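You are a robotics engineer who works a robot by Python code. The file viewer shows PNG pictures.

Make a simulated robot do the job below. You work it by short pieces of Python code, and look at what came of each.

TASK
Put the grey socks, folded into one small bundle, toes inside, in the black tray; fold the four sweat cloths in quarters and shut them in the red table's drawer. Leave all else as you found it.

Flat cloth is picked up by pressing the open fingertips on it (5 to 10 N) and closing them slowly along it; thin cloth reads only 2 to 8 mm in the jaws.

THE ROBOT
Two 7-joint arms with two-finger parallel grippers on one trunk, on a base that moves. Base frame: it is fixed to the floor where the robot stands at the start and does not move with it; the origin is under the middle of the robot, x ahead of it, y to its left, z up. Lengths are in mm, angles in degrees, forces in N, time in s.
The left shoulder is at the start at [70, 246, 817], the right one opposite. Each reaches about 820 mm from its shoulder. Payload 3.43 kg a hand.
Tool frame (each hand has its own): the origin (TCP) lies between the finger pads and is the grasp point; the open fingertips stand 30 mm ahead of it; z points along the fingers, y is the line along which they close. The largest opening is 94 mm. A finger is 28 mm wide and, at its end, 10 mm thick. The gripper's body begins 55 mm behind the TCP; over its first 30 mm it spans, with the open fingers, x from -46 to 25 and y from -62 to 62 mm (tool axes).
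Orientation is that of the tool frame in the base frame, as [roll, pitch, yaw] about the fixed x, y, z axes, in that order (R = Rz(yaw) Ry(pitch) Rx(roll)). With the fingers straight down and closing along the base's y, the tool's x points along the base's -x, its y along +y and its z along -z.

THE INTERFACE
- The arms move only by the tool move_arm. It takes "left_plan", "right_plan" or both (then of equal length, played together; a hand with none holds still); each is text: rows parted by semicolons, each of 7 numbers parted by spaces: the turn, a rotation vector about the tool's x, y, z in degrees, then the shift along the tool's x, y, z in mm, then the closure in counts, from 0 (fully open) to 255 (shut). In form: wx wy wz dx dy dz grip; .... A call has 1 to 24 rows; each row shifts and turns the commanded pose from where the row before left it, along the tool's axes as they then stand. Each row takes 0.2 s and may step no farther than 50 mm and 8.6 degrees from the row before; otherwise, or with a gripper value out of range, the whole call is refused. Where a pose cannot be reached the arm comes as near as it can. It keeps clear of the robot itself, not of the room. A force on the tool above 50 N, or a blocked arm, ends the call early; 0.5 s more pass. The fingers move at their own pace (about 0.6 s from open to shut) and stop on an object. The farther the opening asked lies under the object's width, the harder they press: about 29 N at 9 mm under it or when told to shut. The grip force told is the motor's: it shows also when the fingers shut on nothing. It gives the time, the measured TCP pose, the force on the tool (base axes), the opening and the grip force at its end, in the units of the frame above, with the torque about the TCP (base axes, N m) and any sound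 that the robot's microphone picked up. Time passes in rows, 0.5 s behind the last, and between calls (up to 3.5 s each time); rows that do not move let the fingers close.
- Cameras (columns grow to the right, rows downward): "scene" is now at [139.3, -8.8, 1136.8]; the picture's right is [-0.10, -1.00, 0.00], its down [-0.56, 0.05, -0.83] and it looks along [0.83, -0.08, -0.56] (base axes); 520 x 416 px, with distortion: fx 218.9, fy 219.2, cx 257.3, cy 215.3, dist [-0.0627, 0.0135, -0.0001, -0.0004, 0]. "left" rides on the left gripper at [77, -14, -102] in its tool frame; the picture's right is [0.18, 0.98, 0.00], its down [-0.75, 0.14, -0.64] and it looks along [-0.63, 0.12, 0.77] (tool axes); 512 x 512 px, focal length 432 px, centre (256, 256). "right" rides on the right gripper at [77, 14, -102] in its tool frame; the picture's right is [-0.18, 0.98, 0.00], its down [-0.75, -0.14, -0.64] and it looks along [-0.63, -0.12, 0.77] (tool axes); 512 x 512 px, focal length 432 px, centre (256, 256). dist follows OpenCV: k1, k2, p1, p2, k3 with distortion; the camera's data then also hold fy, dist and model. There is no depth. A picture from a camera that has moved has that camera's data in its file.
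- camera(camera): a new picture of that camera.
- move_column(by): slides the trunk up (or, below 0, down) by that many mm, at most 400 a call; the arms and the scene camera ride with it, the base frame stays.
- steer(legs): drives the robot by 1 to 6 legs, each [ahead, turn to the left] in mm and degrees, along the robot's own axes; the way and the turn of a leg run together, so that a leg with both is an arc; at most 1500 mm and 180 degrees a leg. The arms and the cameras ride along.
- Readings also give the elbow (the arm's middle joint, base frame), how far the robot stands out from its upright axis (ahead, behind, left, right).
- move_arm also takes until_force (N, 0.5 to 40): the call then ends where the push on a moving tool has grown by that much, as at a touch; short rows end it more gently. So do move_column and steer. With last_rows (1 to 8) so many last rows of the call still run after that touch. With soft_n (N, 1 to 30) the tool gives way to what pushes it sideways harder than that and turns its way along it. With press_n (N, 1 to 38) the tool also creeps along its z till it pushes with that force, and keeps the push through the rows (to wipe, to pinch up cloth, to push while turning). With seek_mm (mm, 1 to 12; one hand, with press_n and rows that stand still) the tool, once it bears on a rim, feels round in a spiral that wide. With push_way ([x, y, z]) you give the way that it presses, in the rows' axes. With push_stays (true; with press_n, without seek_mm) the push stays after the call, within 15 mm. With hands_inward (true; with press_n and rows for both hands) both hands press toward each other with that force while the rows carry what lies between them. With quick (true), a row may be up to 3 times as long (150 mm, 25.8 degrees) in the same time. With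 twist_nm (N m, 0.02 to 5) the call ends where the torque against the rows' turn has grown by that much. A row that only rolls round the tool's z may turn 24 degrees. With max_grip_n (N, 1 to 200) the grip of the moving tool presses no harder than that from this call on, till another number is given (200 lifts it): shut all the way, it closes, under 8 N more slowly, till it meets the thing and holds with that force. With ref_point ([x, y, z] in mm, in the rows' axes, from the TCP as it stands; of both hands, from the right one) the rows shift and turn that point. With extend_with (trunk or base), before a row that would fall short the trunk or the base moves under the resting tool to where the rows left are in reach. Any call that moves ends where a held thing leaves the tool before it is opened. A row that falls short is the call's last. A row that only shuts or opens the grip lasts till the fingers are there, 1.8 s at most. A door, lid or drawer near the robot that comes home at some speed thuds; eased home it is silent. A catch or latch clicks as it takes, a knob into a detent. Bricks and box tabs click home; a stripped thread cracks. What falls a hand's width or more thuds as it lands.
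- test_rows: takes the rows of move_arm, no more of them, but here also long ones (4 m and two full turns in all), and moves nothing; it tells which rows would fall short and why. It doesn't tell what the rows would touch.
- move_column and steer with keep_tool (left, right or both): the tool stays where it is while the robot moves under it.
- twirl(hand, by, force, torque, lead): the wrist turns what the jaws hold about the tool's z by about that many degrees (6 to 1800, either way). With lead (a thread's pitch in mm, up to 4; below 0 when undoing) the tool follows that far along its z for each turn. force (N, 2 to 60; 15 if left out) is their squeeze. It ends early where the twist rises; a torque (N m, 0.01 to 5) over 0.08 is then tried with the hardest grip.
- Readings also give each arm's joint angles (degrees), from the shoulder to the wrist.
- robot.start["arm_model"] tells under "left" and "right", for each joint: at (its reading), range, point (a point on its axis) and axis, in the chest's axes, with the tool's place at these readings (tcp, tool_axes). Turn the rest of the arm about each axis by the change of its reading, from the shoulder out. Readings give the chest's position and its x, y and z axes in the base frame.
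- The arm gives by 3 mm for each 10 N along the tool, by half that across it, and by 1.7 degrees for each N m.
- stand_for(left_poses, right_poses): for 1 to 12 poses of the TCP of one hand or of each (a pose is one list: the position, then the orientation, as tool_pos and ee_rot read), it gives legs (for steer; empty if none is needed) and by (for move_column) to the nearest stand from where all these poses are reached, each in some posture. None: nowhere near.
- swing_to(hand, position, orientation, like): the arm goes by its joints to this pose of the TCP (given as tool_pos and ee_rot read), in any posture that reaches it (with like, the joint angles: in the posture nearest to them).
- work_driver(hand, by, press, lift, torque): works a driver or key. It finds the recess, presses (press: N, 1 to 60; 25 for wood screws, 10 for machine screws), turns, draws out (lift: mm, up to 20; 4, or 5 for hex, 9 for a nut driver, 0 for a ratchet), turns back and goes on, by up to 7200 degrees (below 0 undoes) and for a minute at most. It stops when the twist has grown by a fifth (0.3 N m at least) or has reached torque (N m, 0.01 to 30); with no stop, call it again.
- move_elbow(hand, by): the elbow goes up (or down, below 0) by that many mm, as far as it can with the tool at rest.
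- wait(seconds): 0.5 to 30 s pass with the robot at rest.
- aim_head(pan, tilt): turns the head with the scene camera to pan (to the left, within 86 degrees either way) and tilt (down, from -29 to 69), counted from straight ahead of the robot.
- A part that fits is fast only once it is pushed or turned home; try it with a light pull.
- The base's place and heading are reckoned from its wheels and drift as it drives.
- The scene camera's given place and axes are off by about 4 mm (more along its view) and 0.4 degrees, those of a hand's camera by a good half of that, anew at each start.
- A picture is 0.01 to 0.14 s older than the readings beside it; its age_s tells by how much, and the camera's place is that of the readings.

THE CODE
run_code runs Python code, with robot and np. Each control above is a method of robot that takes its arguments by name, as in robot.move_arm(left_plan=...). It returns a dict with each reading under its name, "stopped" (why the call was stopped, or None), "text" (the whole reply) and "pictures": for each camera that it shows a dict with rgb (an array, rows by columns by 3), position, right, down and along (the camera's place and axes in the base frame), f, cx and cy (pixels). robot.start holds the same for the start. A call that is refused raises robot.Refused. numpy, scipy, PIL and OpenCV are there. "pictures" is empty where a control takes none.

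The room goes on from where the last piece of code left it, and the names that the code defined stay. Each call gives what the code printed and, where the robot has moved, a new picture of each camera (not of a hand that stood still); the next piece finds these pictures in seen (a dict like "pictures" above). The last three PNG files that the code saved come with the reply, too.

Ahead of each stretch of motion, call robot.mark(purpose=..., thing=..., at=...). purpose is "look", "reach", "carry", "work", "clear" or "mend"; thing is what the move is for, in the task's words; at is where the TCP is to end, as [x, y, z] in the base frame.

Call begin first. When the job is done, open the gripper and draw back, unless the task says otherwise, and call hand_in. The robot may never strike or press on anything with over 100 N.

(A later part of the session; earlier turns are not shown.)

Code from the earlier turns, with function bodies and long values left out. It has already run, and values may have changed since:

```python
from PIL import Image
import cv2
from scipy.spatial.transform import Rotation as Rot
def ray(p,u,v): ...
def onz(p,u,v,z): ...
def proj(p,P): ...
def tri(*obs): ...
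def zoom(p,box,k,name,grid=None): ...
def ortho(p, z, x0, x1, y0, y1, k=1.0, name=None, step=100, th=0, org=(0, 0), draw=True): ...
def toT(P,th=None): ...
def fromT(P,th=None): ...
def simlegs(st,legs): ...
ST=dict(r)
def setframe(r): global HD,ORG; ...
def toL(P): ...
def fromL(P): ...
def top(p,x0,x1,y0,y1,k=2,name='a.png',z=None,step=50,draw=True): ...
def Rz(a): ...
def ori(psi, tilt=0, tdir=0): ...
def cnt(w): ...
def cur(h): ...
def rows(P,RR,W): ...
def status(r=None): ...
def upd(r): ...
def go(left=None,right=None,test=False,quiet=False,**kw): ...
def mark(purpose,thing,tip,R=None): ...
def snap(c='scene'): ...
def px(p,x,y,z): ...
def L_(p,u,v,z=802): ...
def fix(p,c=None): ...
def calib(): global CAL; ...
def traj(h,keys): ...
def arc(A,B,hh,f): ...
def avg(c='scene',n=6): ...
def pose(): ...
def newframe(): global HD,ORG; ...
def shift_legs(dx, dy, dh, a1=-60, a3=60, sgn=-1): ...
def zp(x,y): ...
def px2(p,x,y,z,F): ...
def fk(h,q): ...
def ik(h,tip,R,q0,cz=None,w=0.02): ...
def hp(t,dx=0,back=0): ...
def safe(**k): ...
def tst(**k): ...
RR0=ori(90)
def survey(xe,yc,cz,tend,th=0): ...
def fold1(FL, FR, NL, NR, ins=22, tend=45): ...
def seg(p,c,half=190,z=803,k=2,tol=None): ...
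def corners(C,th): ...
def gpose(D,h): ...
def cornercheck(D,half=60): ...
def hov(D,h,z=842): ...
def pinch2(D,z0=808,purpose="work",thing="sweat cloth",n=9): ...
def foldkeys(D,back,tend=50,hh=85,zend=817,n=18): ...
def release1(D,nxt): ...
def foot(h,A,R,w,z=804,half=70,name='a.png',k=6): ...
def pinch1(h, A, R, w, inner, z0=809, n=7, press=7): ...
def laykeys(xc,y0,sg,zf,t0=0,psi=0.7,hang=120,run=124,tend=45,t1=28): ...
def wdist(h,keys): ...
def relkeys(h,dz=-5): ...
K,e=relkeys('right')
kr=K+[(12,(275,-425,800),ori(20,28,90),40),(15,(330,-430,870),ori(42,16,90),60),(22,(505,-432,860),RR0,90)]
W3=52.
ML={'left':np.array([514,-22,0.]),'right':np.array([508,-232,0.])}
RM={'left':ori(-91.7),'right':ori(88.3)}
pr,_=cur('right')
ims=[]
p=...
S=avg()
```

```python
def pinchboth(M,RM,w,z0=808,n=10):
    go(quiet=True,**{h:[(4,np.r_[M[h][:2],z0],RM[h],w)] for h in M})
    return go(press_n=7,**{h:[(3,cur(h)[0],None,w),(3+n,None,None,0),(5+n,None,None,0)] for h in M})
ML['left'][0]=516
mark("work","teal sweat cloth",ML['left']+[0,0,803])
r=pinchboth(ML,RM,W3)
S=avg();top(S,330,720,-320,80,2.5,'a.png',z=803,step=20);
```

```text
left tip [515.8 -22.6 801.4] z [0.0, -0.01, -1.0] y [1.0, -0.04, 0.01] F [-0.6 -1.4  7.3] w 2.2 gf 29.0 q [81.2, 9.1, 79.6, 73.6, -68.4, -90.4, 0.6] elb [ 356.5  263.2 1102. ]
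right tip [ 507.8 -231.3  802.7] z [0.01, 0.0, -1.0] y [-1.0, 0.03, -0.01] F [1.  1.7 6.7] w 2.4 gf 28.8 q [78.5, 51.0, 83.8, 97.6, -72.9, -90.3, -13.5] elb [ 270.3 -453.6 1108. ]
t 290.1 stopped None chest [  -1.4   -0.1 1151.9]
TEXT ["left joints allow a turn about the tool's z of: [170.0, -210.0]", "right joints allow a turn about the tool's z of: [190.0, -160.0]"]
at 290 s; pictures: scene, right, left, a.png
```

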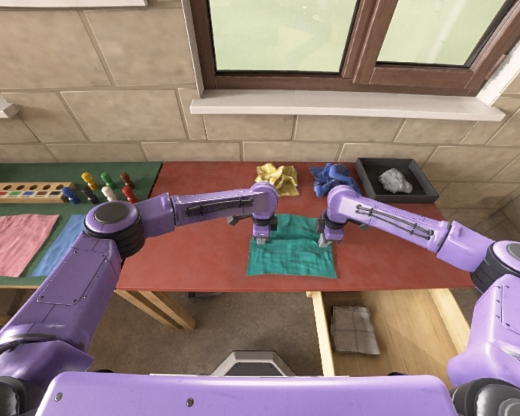

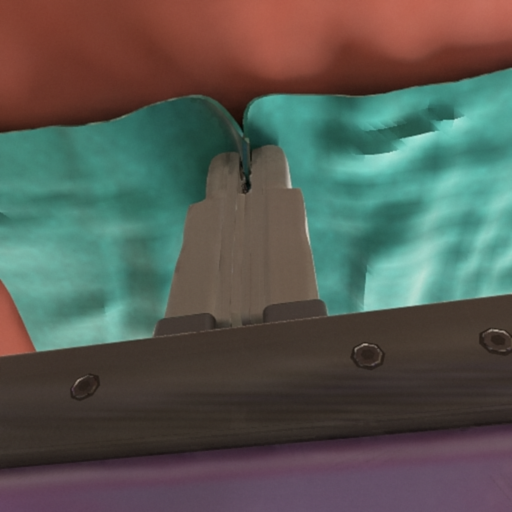

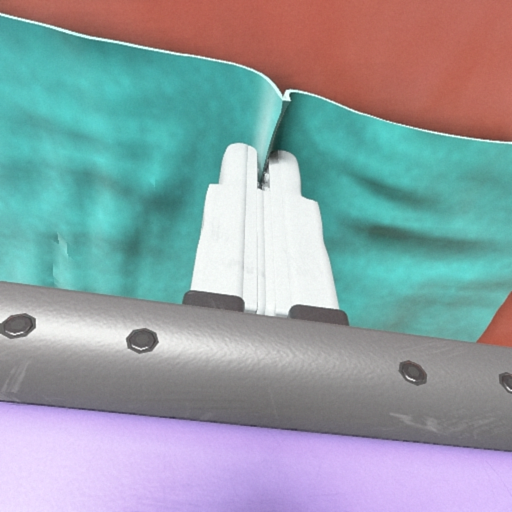

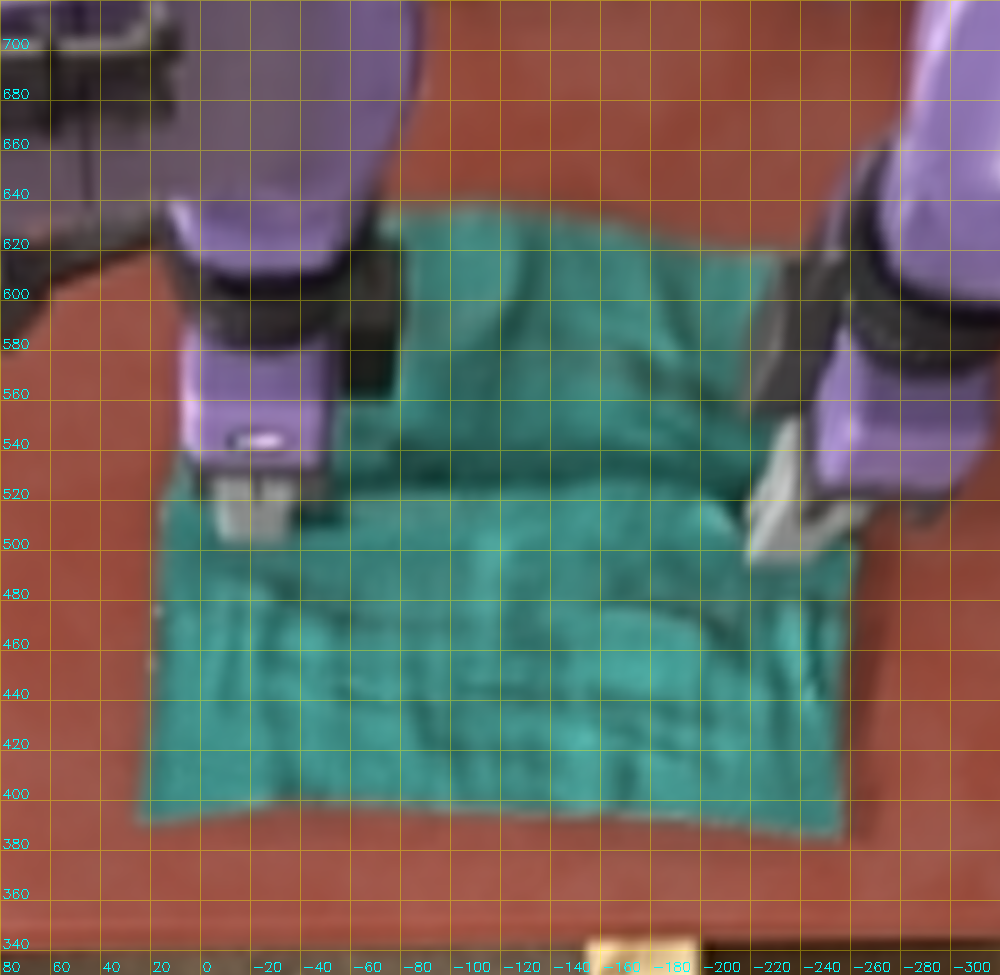

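```python
def lay2(x0,run=132,dy=0,hang=120,lift=140,tend=45,zt=801):
    P={h:cur(h)[0] for h in('left','right')};R0={h:cur(h)[1] for h in P}
    d=P['left']-P['right'];sep=np.linalg.norm(d[:2]);th=np.degrees(np.arctan2(-d[0],d[1]));mid=(P['left']+P['right'])/2
    K={}
    for h,s in(('left',1),('right',-1)):
        Rb=Rz(-th)@R0[h];y=mid[1]+dy+s*sep/2
        def Rt(t): return Rot.from_rotvec([0,-np.radians(t),0]).as_matrix()@Rb
        K[h]=[(6,P[h]+[0,0,0.72*lift],R0[h],0),(11,(x0,y,zt+lift+4),Rt(6),0),(13,(x0-14,y,zt+hang),Rt(12),0),(16,(x0-.45*run,y,zt+.66*hang),Rt(24),0),
              (19,(x0-.78*run,y,zt+.34*hang),Rt(36),0),(22,(x0-run,y,zt+16),Rt(tend),0)]
    return K
K=lay2(588,dy=70)
mark("work","teal sweat cloth",K['left'][-1][1],K['left'][-1][2])
r=safe(**K)
S=avg();top(S,330,720,-260,140,2.5,'a.png',z=804,step=20);
```

```text
left tip [457.1  47.8 813.8] z [0.71, -0.0, -0.71] y [0.71, 0.01, 0.71] F [ 1.  -4.3 -1.2] w 2.2 gf 29.5 q [81.7, 27.5, 63.4, 122.4, -127.8, -99.6, 53.5] elb [ 334.3  355.7 1099. ]
right tip [ 457.2 -161.8  813.4] z [0.7, 0.0, -0.71] y [-0.71, -0.01, -0.7] F [1.9 0.3 1.5] w 2.4 gf 29.3 q [70.1, 56.5, 71.8, 132.8, -144.2, -87.2, 32.1] elb [ 239.4 -472.9 1081. ]
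t 295.1 stopped None chest [   0.1   -0.4 1151.6]
TEXT ["left joints allow a turn about the tool's z of: [240.0, -170.0]", "right joints allow a turn about the tool's z of: [180.0, -280.0]"]
at 295 s; pictures: scene, right, left, a.png
```

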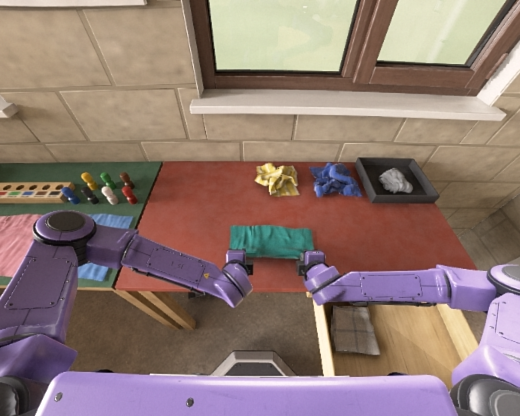

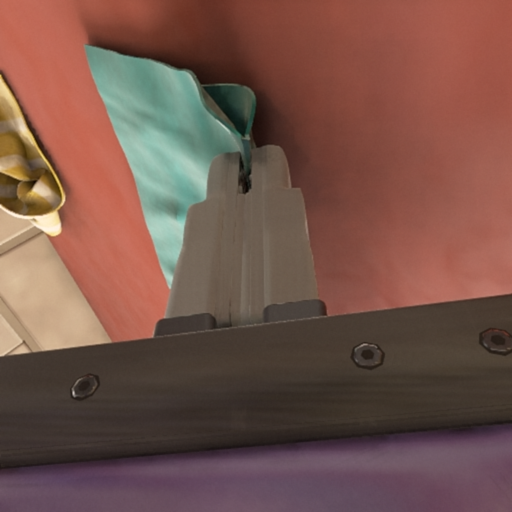

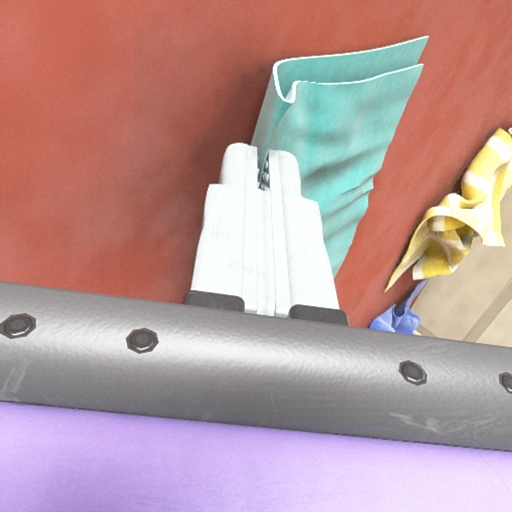

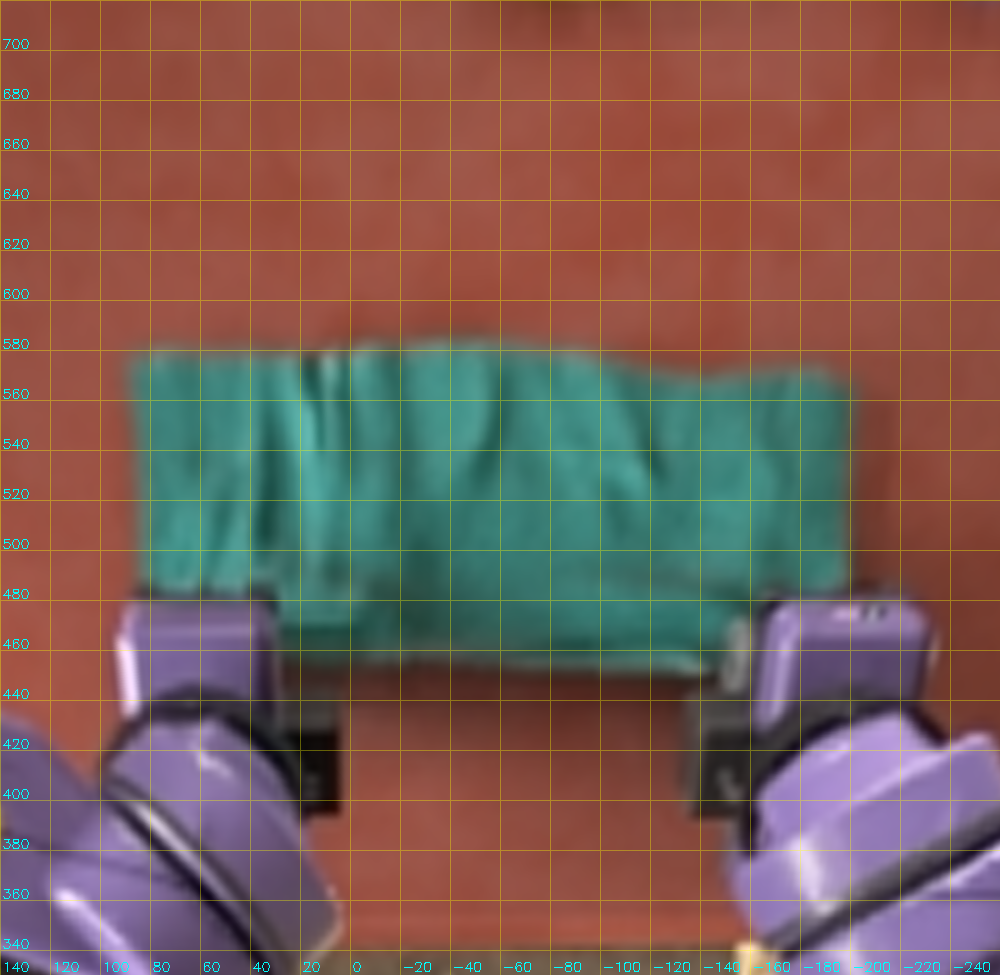

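```python
Kl,el=relkeys('left',0);Kr,er=relkeys('right',0)
A3=np.array([505,-57,0.])
mark("reach","teal sweat cloth",A3+[0,0,804])
r=safe(left=Kl+[(11,el+[25,35,65],ori(-88,28,0),30),(20,(500,260,930),ori(-80),46)],
       right=Kr+[(11,er+[25,0,60],ori(70,28,0),30),(24,A3+[0,0,850],ori(0),W3)])
S=avg();top(S,380,640,-240,120,3,'a.png',z=804,step=20);
```

```text
left tip [499.9 259.8 930.7] z [0.0, 0.0, -1.0] y [0.98, 0.17, 0.01] F [0.2 0.1 0.2] w 47.0 gf 0.0 q [97.6, 58.6, 80.8, 104.8, -54.3, -104.4, -1.4] elb [ 245.2  477.9 1170. ]
right tip [505.  -57.6 849.7] z [0.0, -0.01, -1.0] y [-0.0, 1.0, -0.01] F [-0.6  0.1 -0.2] w 52.9 gf 0.0 q [81.4, 25.9, 87.5, 90.8, -66.6, -101.4, 96.8] elb [ 340.  -346.3 1109. ]
t 300.5 stopped None chest [  -0.    -0.3 1151.3]
TEXT ["left joints allow a turn about the tool's z of: [180.0, -260.0]", "right joints allow a turn about the tool's z of: [80.0, -280.0]"]
at 301 s; pictures: scene, right, left, a.png
```

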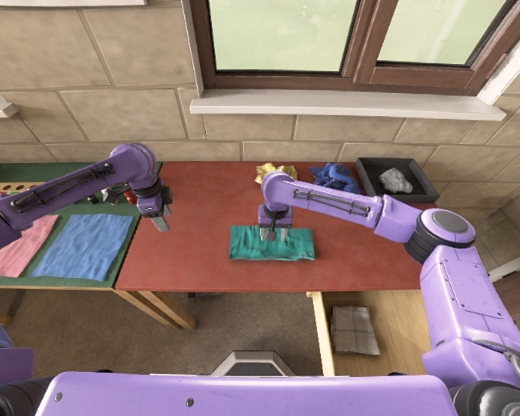

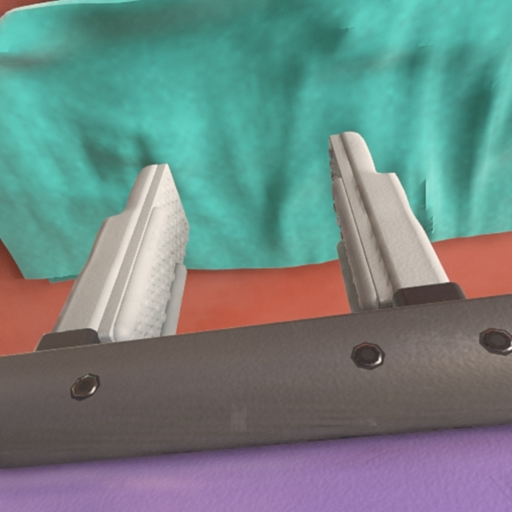

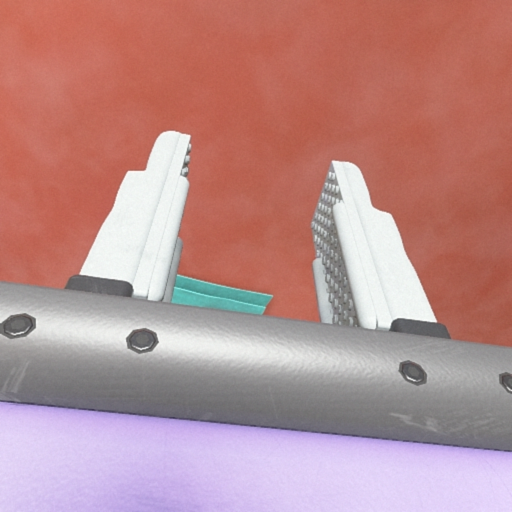

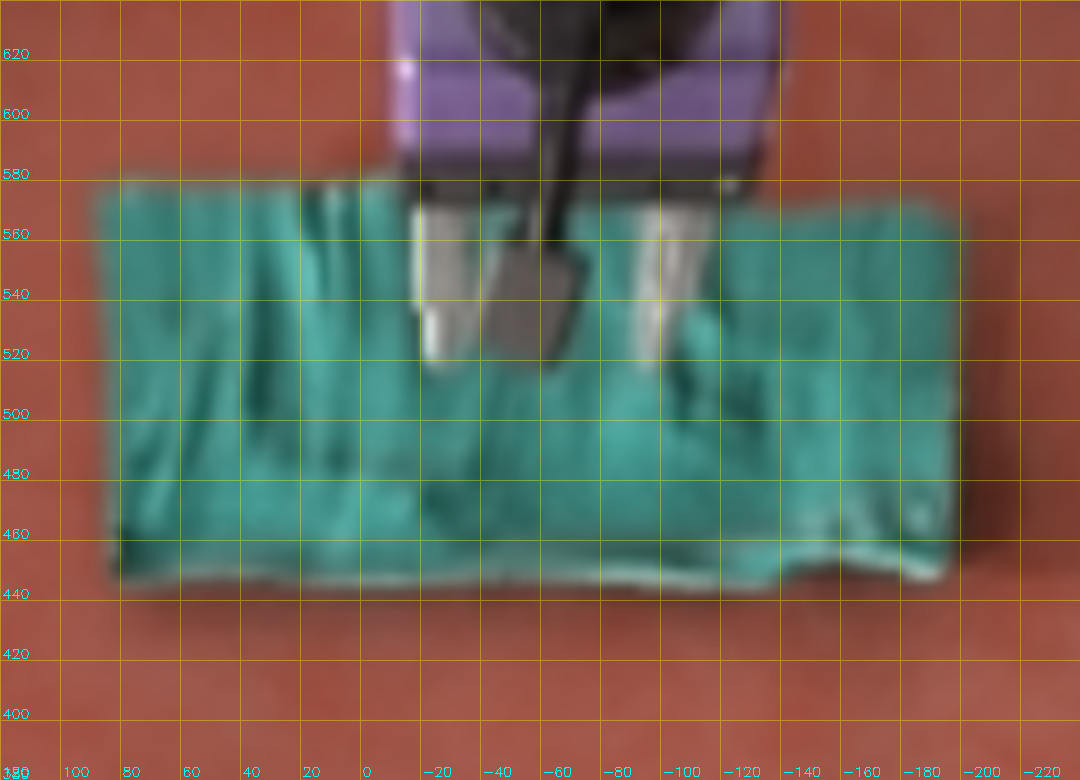

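```python
mark("work","teal sweat cloth",(510,-56,804))
r=pinch1('right',np.array([510,-56,0]),ori(-1),52.,[0,0,0],z0=812,n=10)
if 3<ST['right_grip_width']<12:
    p,R=cur('right')
    r=safe(right=[(1,None,None,0),(7,p+[0,0,120],None,0),(12,p+[-10,-70,152],ori(0),0)])
    S=avg();zoom(S,(230,160,370,290),7,'a.png')
```

```text
left tip [499.3 259.7 931.1] z [0.0, 0.0, -1.0] y [0.98, 0.17, 0.01] F [-0.3 -0.2 -0.1] w 47.0 gf 0.0 q [97.6, 58.6, 80.8, 104.8, -54.4, -104.3, -1.4] elb [ 245.2  477.9 1170. ]
right tip [509.5 -55.1 803.3] z [0.01, 0.0, -1.0] y [0.01, 1.0, 0.0] F [-0.5 -0.5  6.5] w 10.5 gf 28.1 q [76.6, 24.1, 86.3, 86.6, -73.1, -95.8, 93.8] elb [ 338.4 -338.4 1086. ]
t 309.9 stopped None chest [  -0.7   -0.3 1151.8]
TEXT ["right joints allow a turn about the tool's z of: [80.0, -270.0]"]
left tip [499.9 259.7 930.7] z [0.0, 0.0, -1.0] y [0.98, 0.17, 0.01] F [ 0.7 -0.6 -0.5] w 47.0 gf 0.0 q [97.6, 58.6, 80.8, 104.8, -54.4, -104.3, -1.4] elb [ 245.2  477.9 1170. ]
right tip [ 499.  -125.2  952.2] z [-0.0, -0.0, -1.0] y [0.01, 1.0, -0.0] F [-0.1  0.4 -0.3] w 10.3 gf 27.4 q [92.4, 38.7, 90.4, 100.3, -51.4, -111.9, 98.5] elb [ 313.6 -404.4 1162. ]
t 312.8 stopped None chest [  -0.    -0.4 1151.8]
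TEXT ["right joints allow a turn about the tool's z of: [150.0, -300.0]"]
at 313 s; pictures: scene, right, a.png
```

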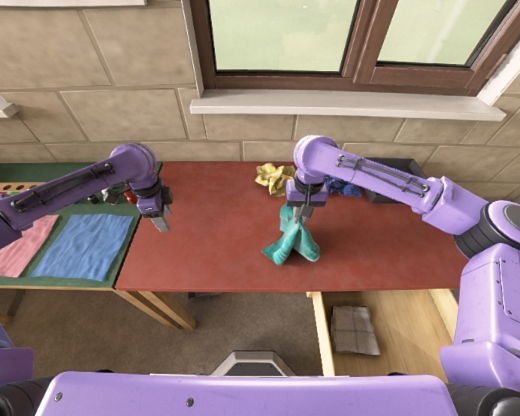

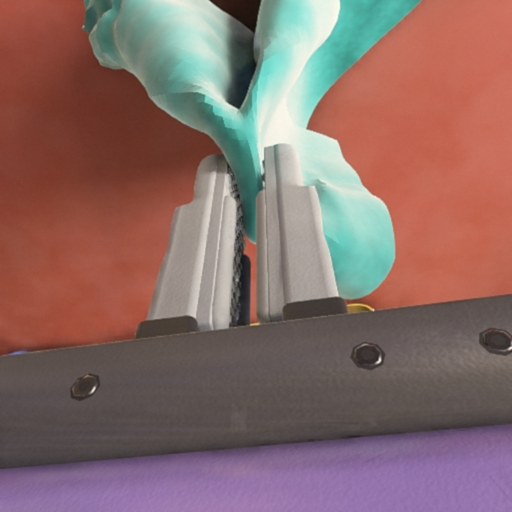

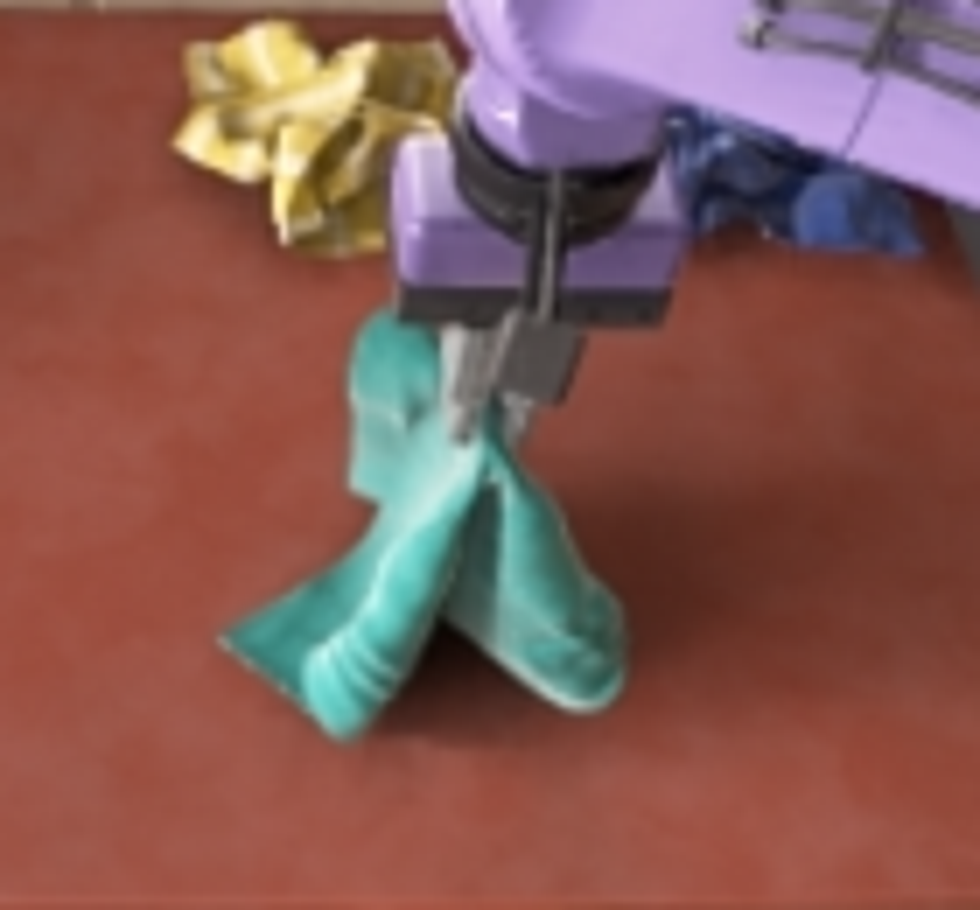

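```python
mark("mend","teal sweat cloth",(490,190,900))
r=safe(left=[(6,(490,200,905),ori(-90,36,-90),46)])
Lq=avg('left',3);zoom(Lq,(60,0,460,320),3.5,'a.png')
Rq=avg('right',3);zoom(Rq,(60,0,460,320),3,'b.png')
```

```text
left tip [490.2 200.1 905. ] z [-0.01, -0.59, -0.81] y [1.0, -0.0, -0.01] F [-0.6  0.9 -0.6] w 47.0 gf 0.2 q [79.8, 67.4, 91.0, 103.3, -42.5, -75.0, -42.3] elb [ 206.9  502.  1128. ]
right tip [ 499.4 -125.1  951.9] z [-0.0, -0.0, -1.0] y [0.01, 1.0, -0.0] F [-0.1 -0.  -0.3] w 10.3 gf 27.4 q [92.3, 38.6, 90.3, 100.2, -51.6, -111.8, 98.5] elb [ 314.6 -404.2 1163. ]
t 314.8 stopped None chest [  -0.    -0.3 1152.5]
TEXT ["left joints allow a turn about the tool's z of: [140.0, -290.0]"]
at 315 s; pictures: scene, left, a.png, b.png
```

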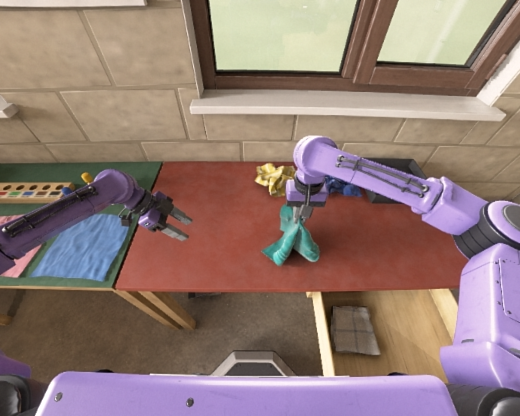

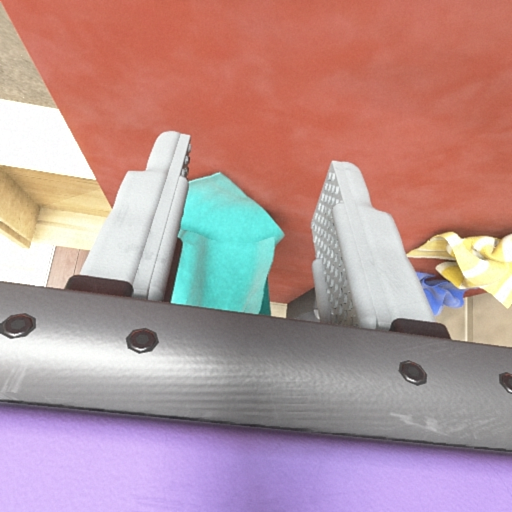

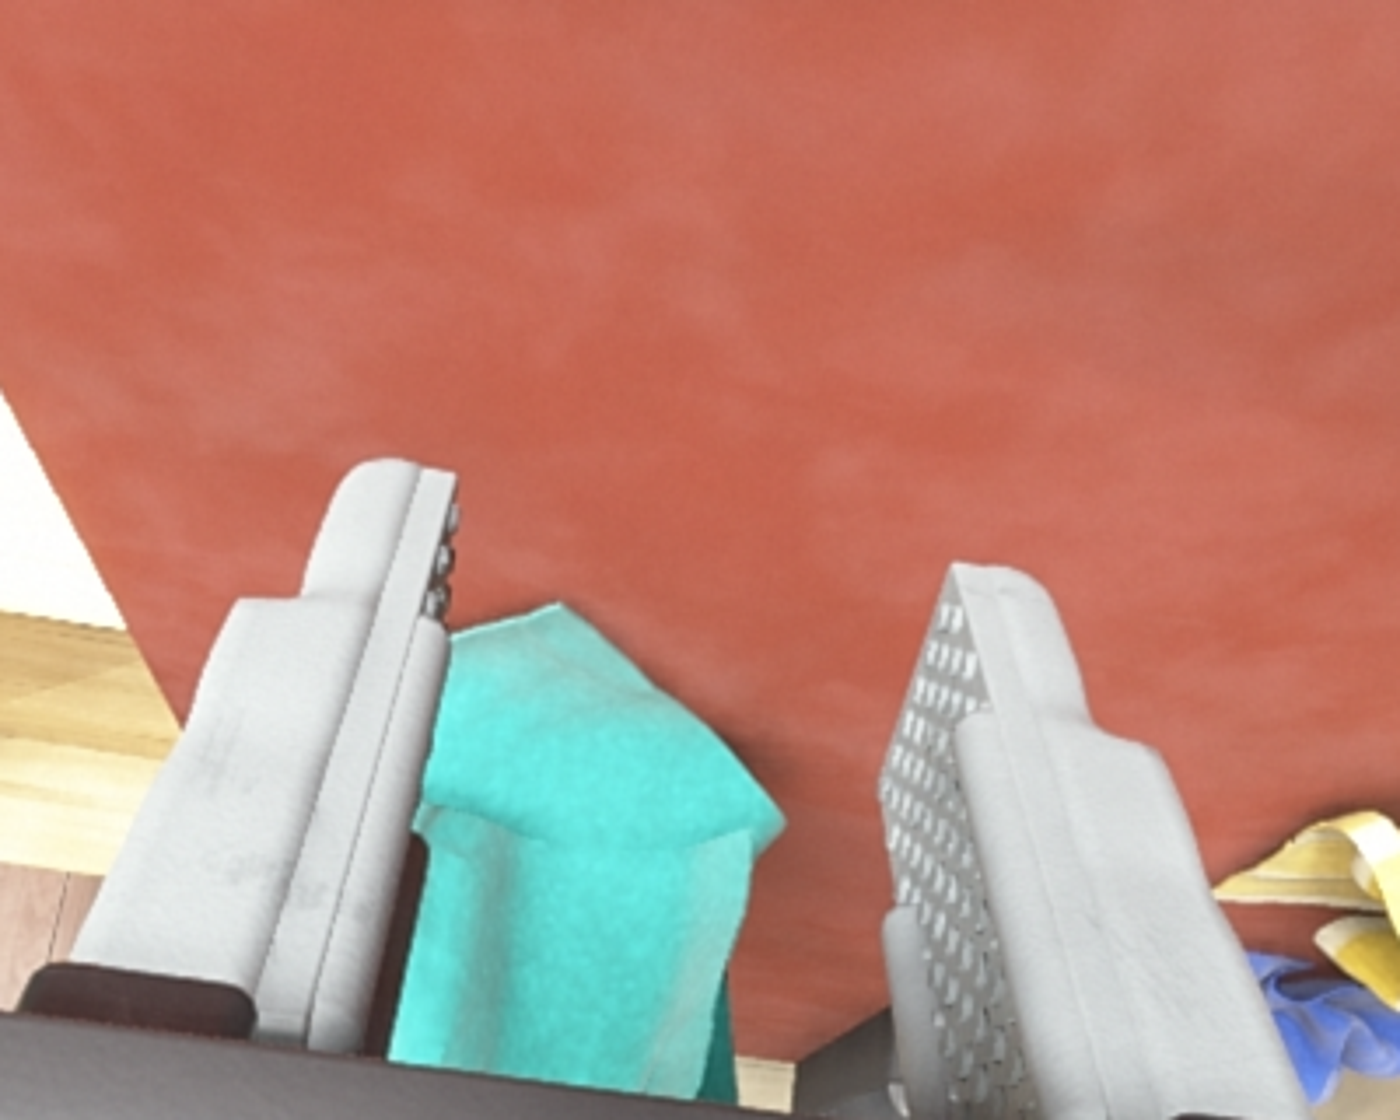

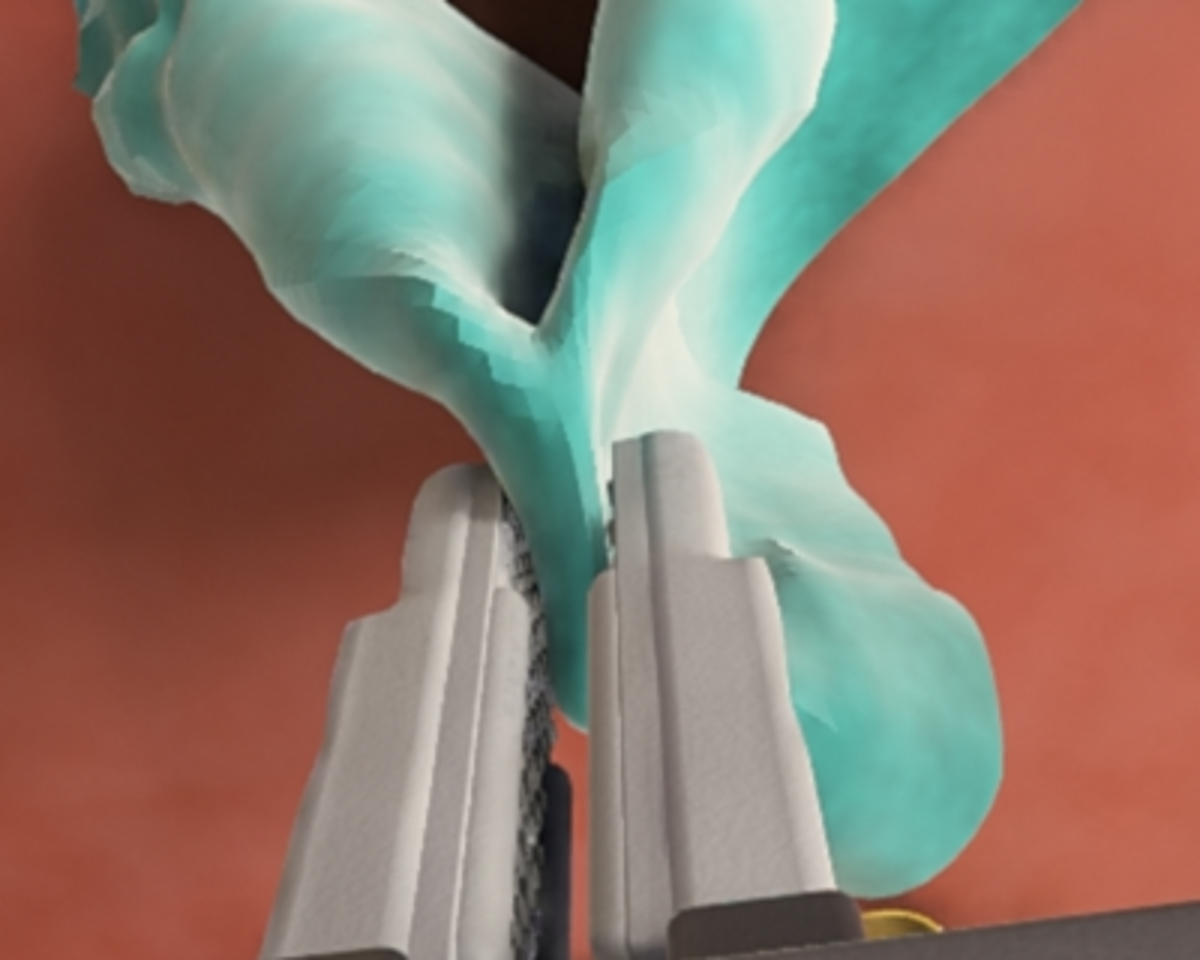

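```python
S=avg()
a=top(S,380,640,-240,60,3,None,z=802,step=20);b=top(Lq,380,640,-240,60,3,None,z=802,step=20)
Image.fromarray(np.hstack([a,b])).save('a.png')
print(L_(Lq,220,173),L_(S,261,251))
```

```text
[476.4 -18.8 802. ] [477.6 -23.  802. ]
at 315 s; pictures: a.png
```

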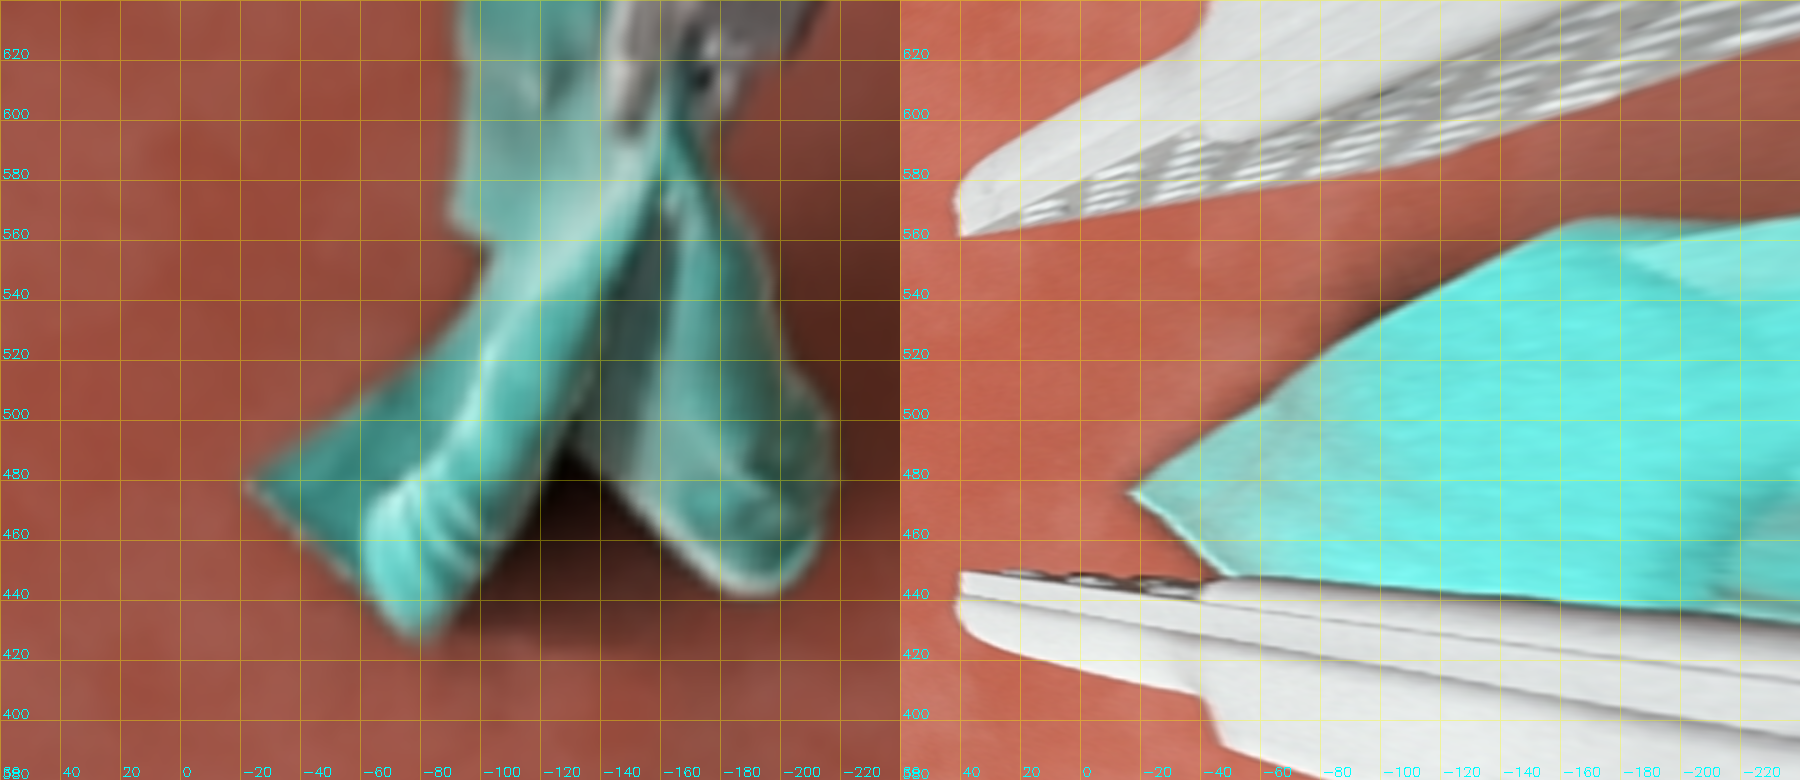

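```python
p,R=cur('right')
mark("mend","teal sweat cloth",(635,-160,815))
r=safe(right=[(5,(560,-140,905),R,0),(11,(635,-160,818),R,0),(14,None,None,50),(18,(625,-200,890),ori(10),50),(24,(520,-330,930),ori(45),48)],
       left=[(14,(470,170,890),ori(-90,10,-90),48)])
S=avg();top(S,340,740,-340,100,2.5,'a.png',z=804,step=20);
```

```text
left tip [470.5 170.3 890.2] z [0.0, -0.17, -0.99] y [1.0, -0.0, 0.0] F [ 0.7  0.8 -0.8] w 47.0 gf 0.1 q [91.2, 55.1, 81.4, 110.9, -60.4, -88.6, -9.2] elb [ 259.7  466.4 1151. ]
right tip [ 520.5 -330.1  929.8] z [-0.0, 0.0, -1.0] y [-0.71, 0.71, 0.0] F [-0.2 -0.  -0.1] w 47.0 gf 0.0 q [80.9, 62.8, 101.1, 97.1, -55.7, -114.6, 26.5] elb [ 226.6 -490.7 1132. ]
t 320.4 stopped None chest [  -0.    -0.4 1151.1]
TEXT ["left joints allow a turn about the tool's z of: [170.0, -270.0]", "right joints allow a turn about the tool's z of: [150.0, -210.0]"]
at 320 s; pictures: scene, right, left, a.png
```

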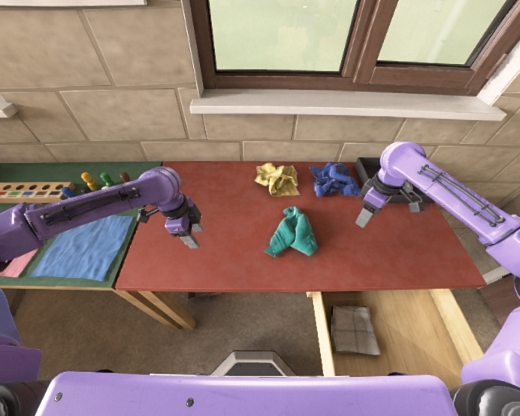

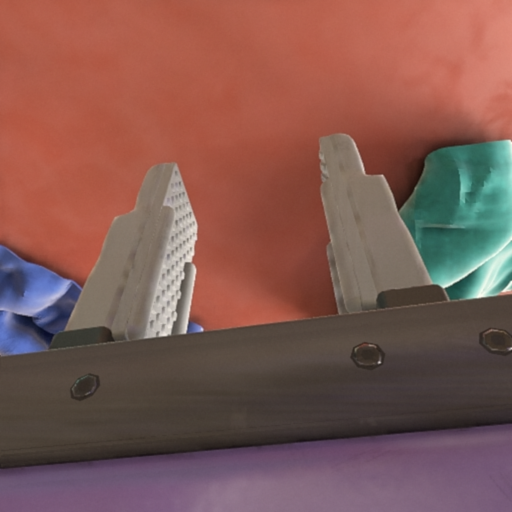

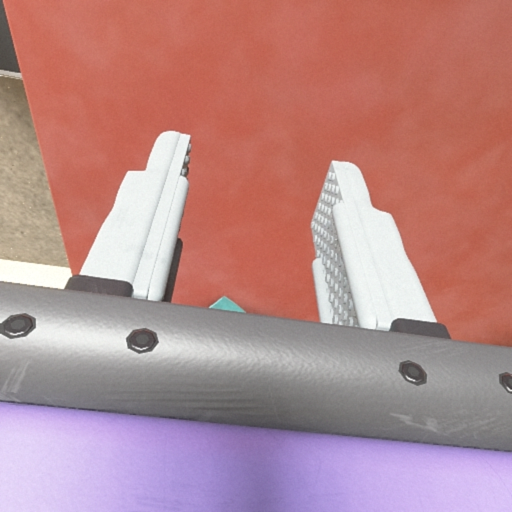

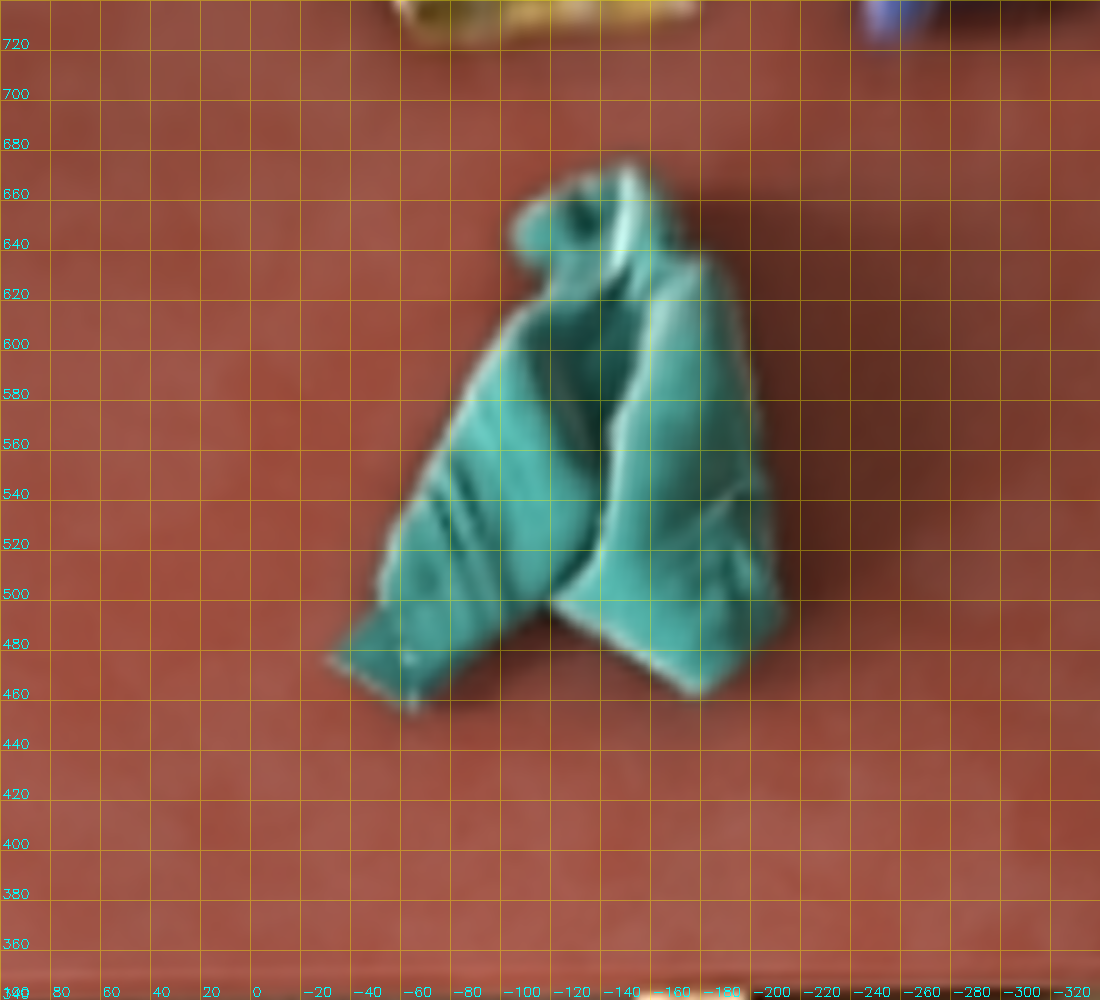

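```python
status()
p=avg('scene',4)
top(p,340,980,-520,300,1.3,'t1.png',z=803,step=50)
from PIL import Image
Image.fromarray(p['rgb'].astype(np.uint8)).resize((1040,832),Image.BICUBIC).save('s1.png')
```

```text
left tip [470.5 170.3 890.2] z [0.0, -0.17, -0.99] y [1.0, -0.0, 0.0] F [ 0.7  0.8 -0.8] w 47.0 gf 0.1 q [91.2, 55.1, 81.4, 110.9, -60.4, -88.6, -9.2] elb [ 259.7  466.4 1151. ]
right tip [ 520.5 -330.1  929.8] z [-0.0, 0.0, -1.0] y [-0.71, 0.71, 0.0] F [-0.2 -0.  -0.1] w 47.0 gf 0.0 q [80.9, 62.8, 101.1, 97.1, -55.7, -114.6, 26.5] elb [ 226.6 -490.7 1132. ]
t 320.4 stopped None chest [  -0.    -0.4 1151.1]
TEXT ["left joints allow a turn about the tool's z of: [170.0, -270.0]", "right joints allow a turn about the tool's z of: [150.0, -210.0]"]
at 320 s; pictures: t1.png, s1.png
```

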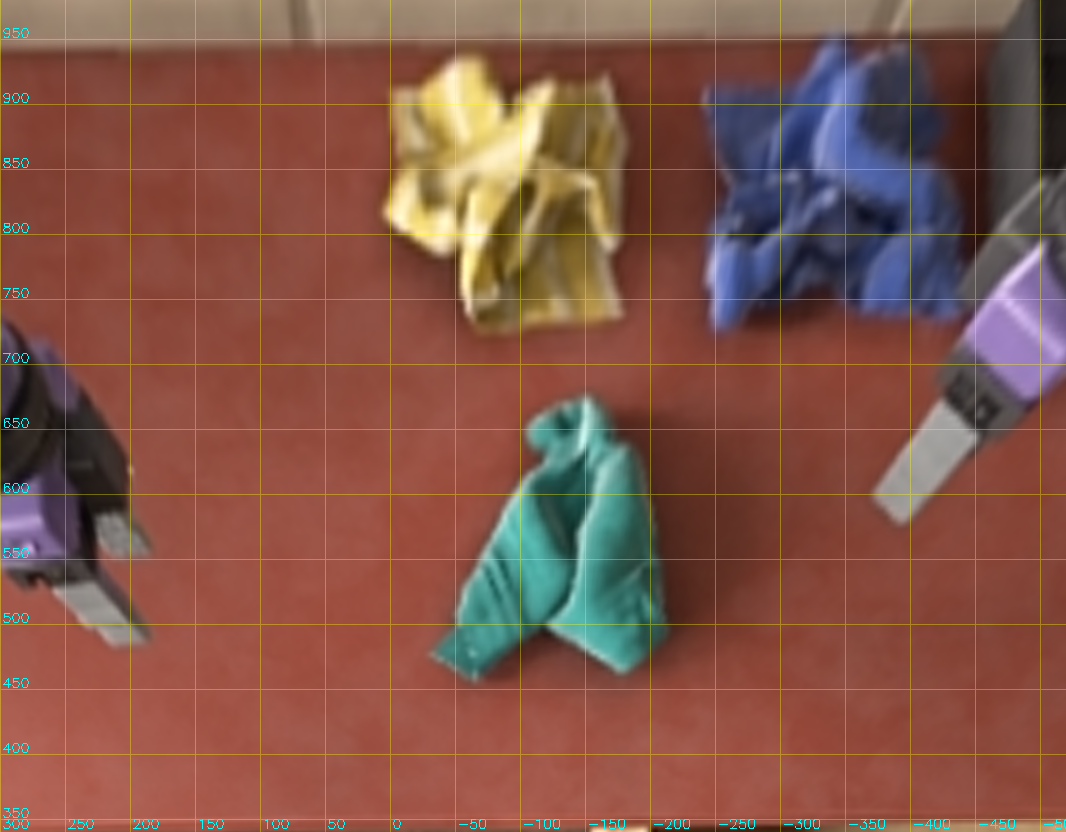

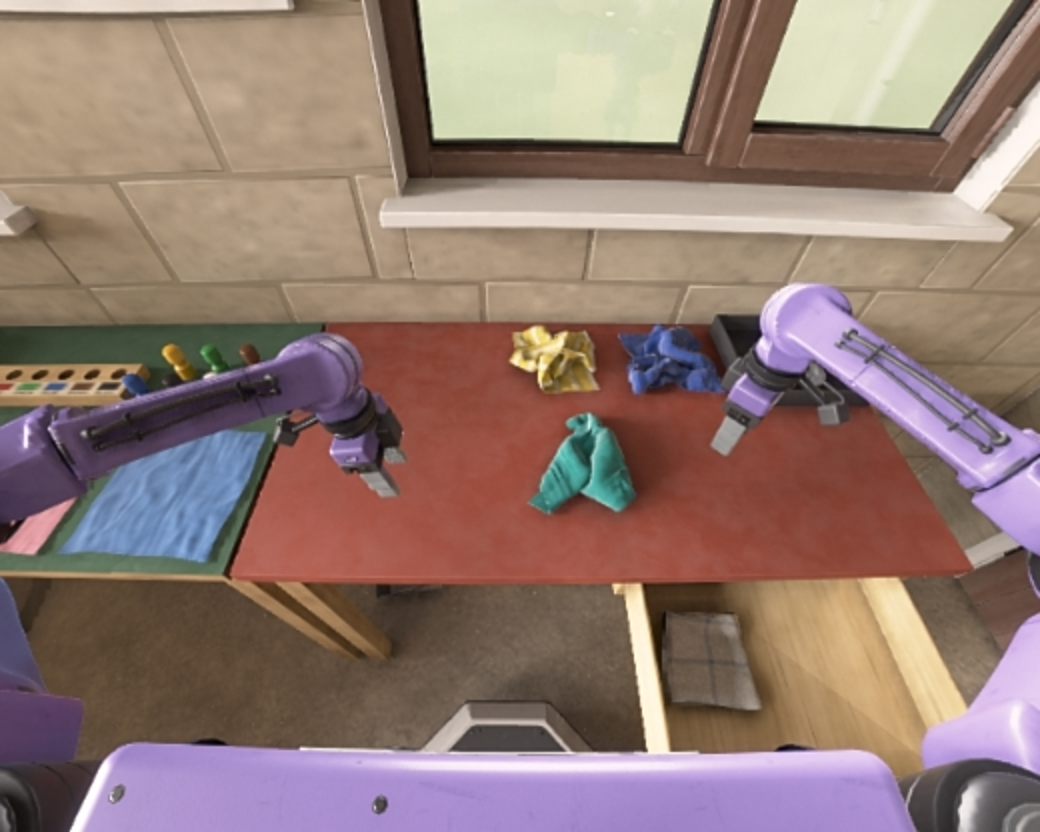

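```python
pl=avg('left',3);pr=avg('right',3)
Image.fromarray(np.hstack([pl['rgb'],pr['rgb']])).resize((1536,768),Image.BICUBIC).save('h1.png')
p=avg('scene',8)
zoom(p,(255,198,330,265),12,'z1.png')
```

```text
at 320 s; pictures: h1.png, z1.png
```

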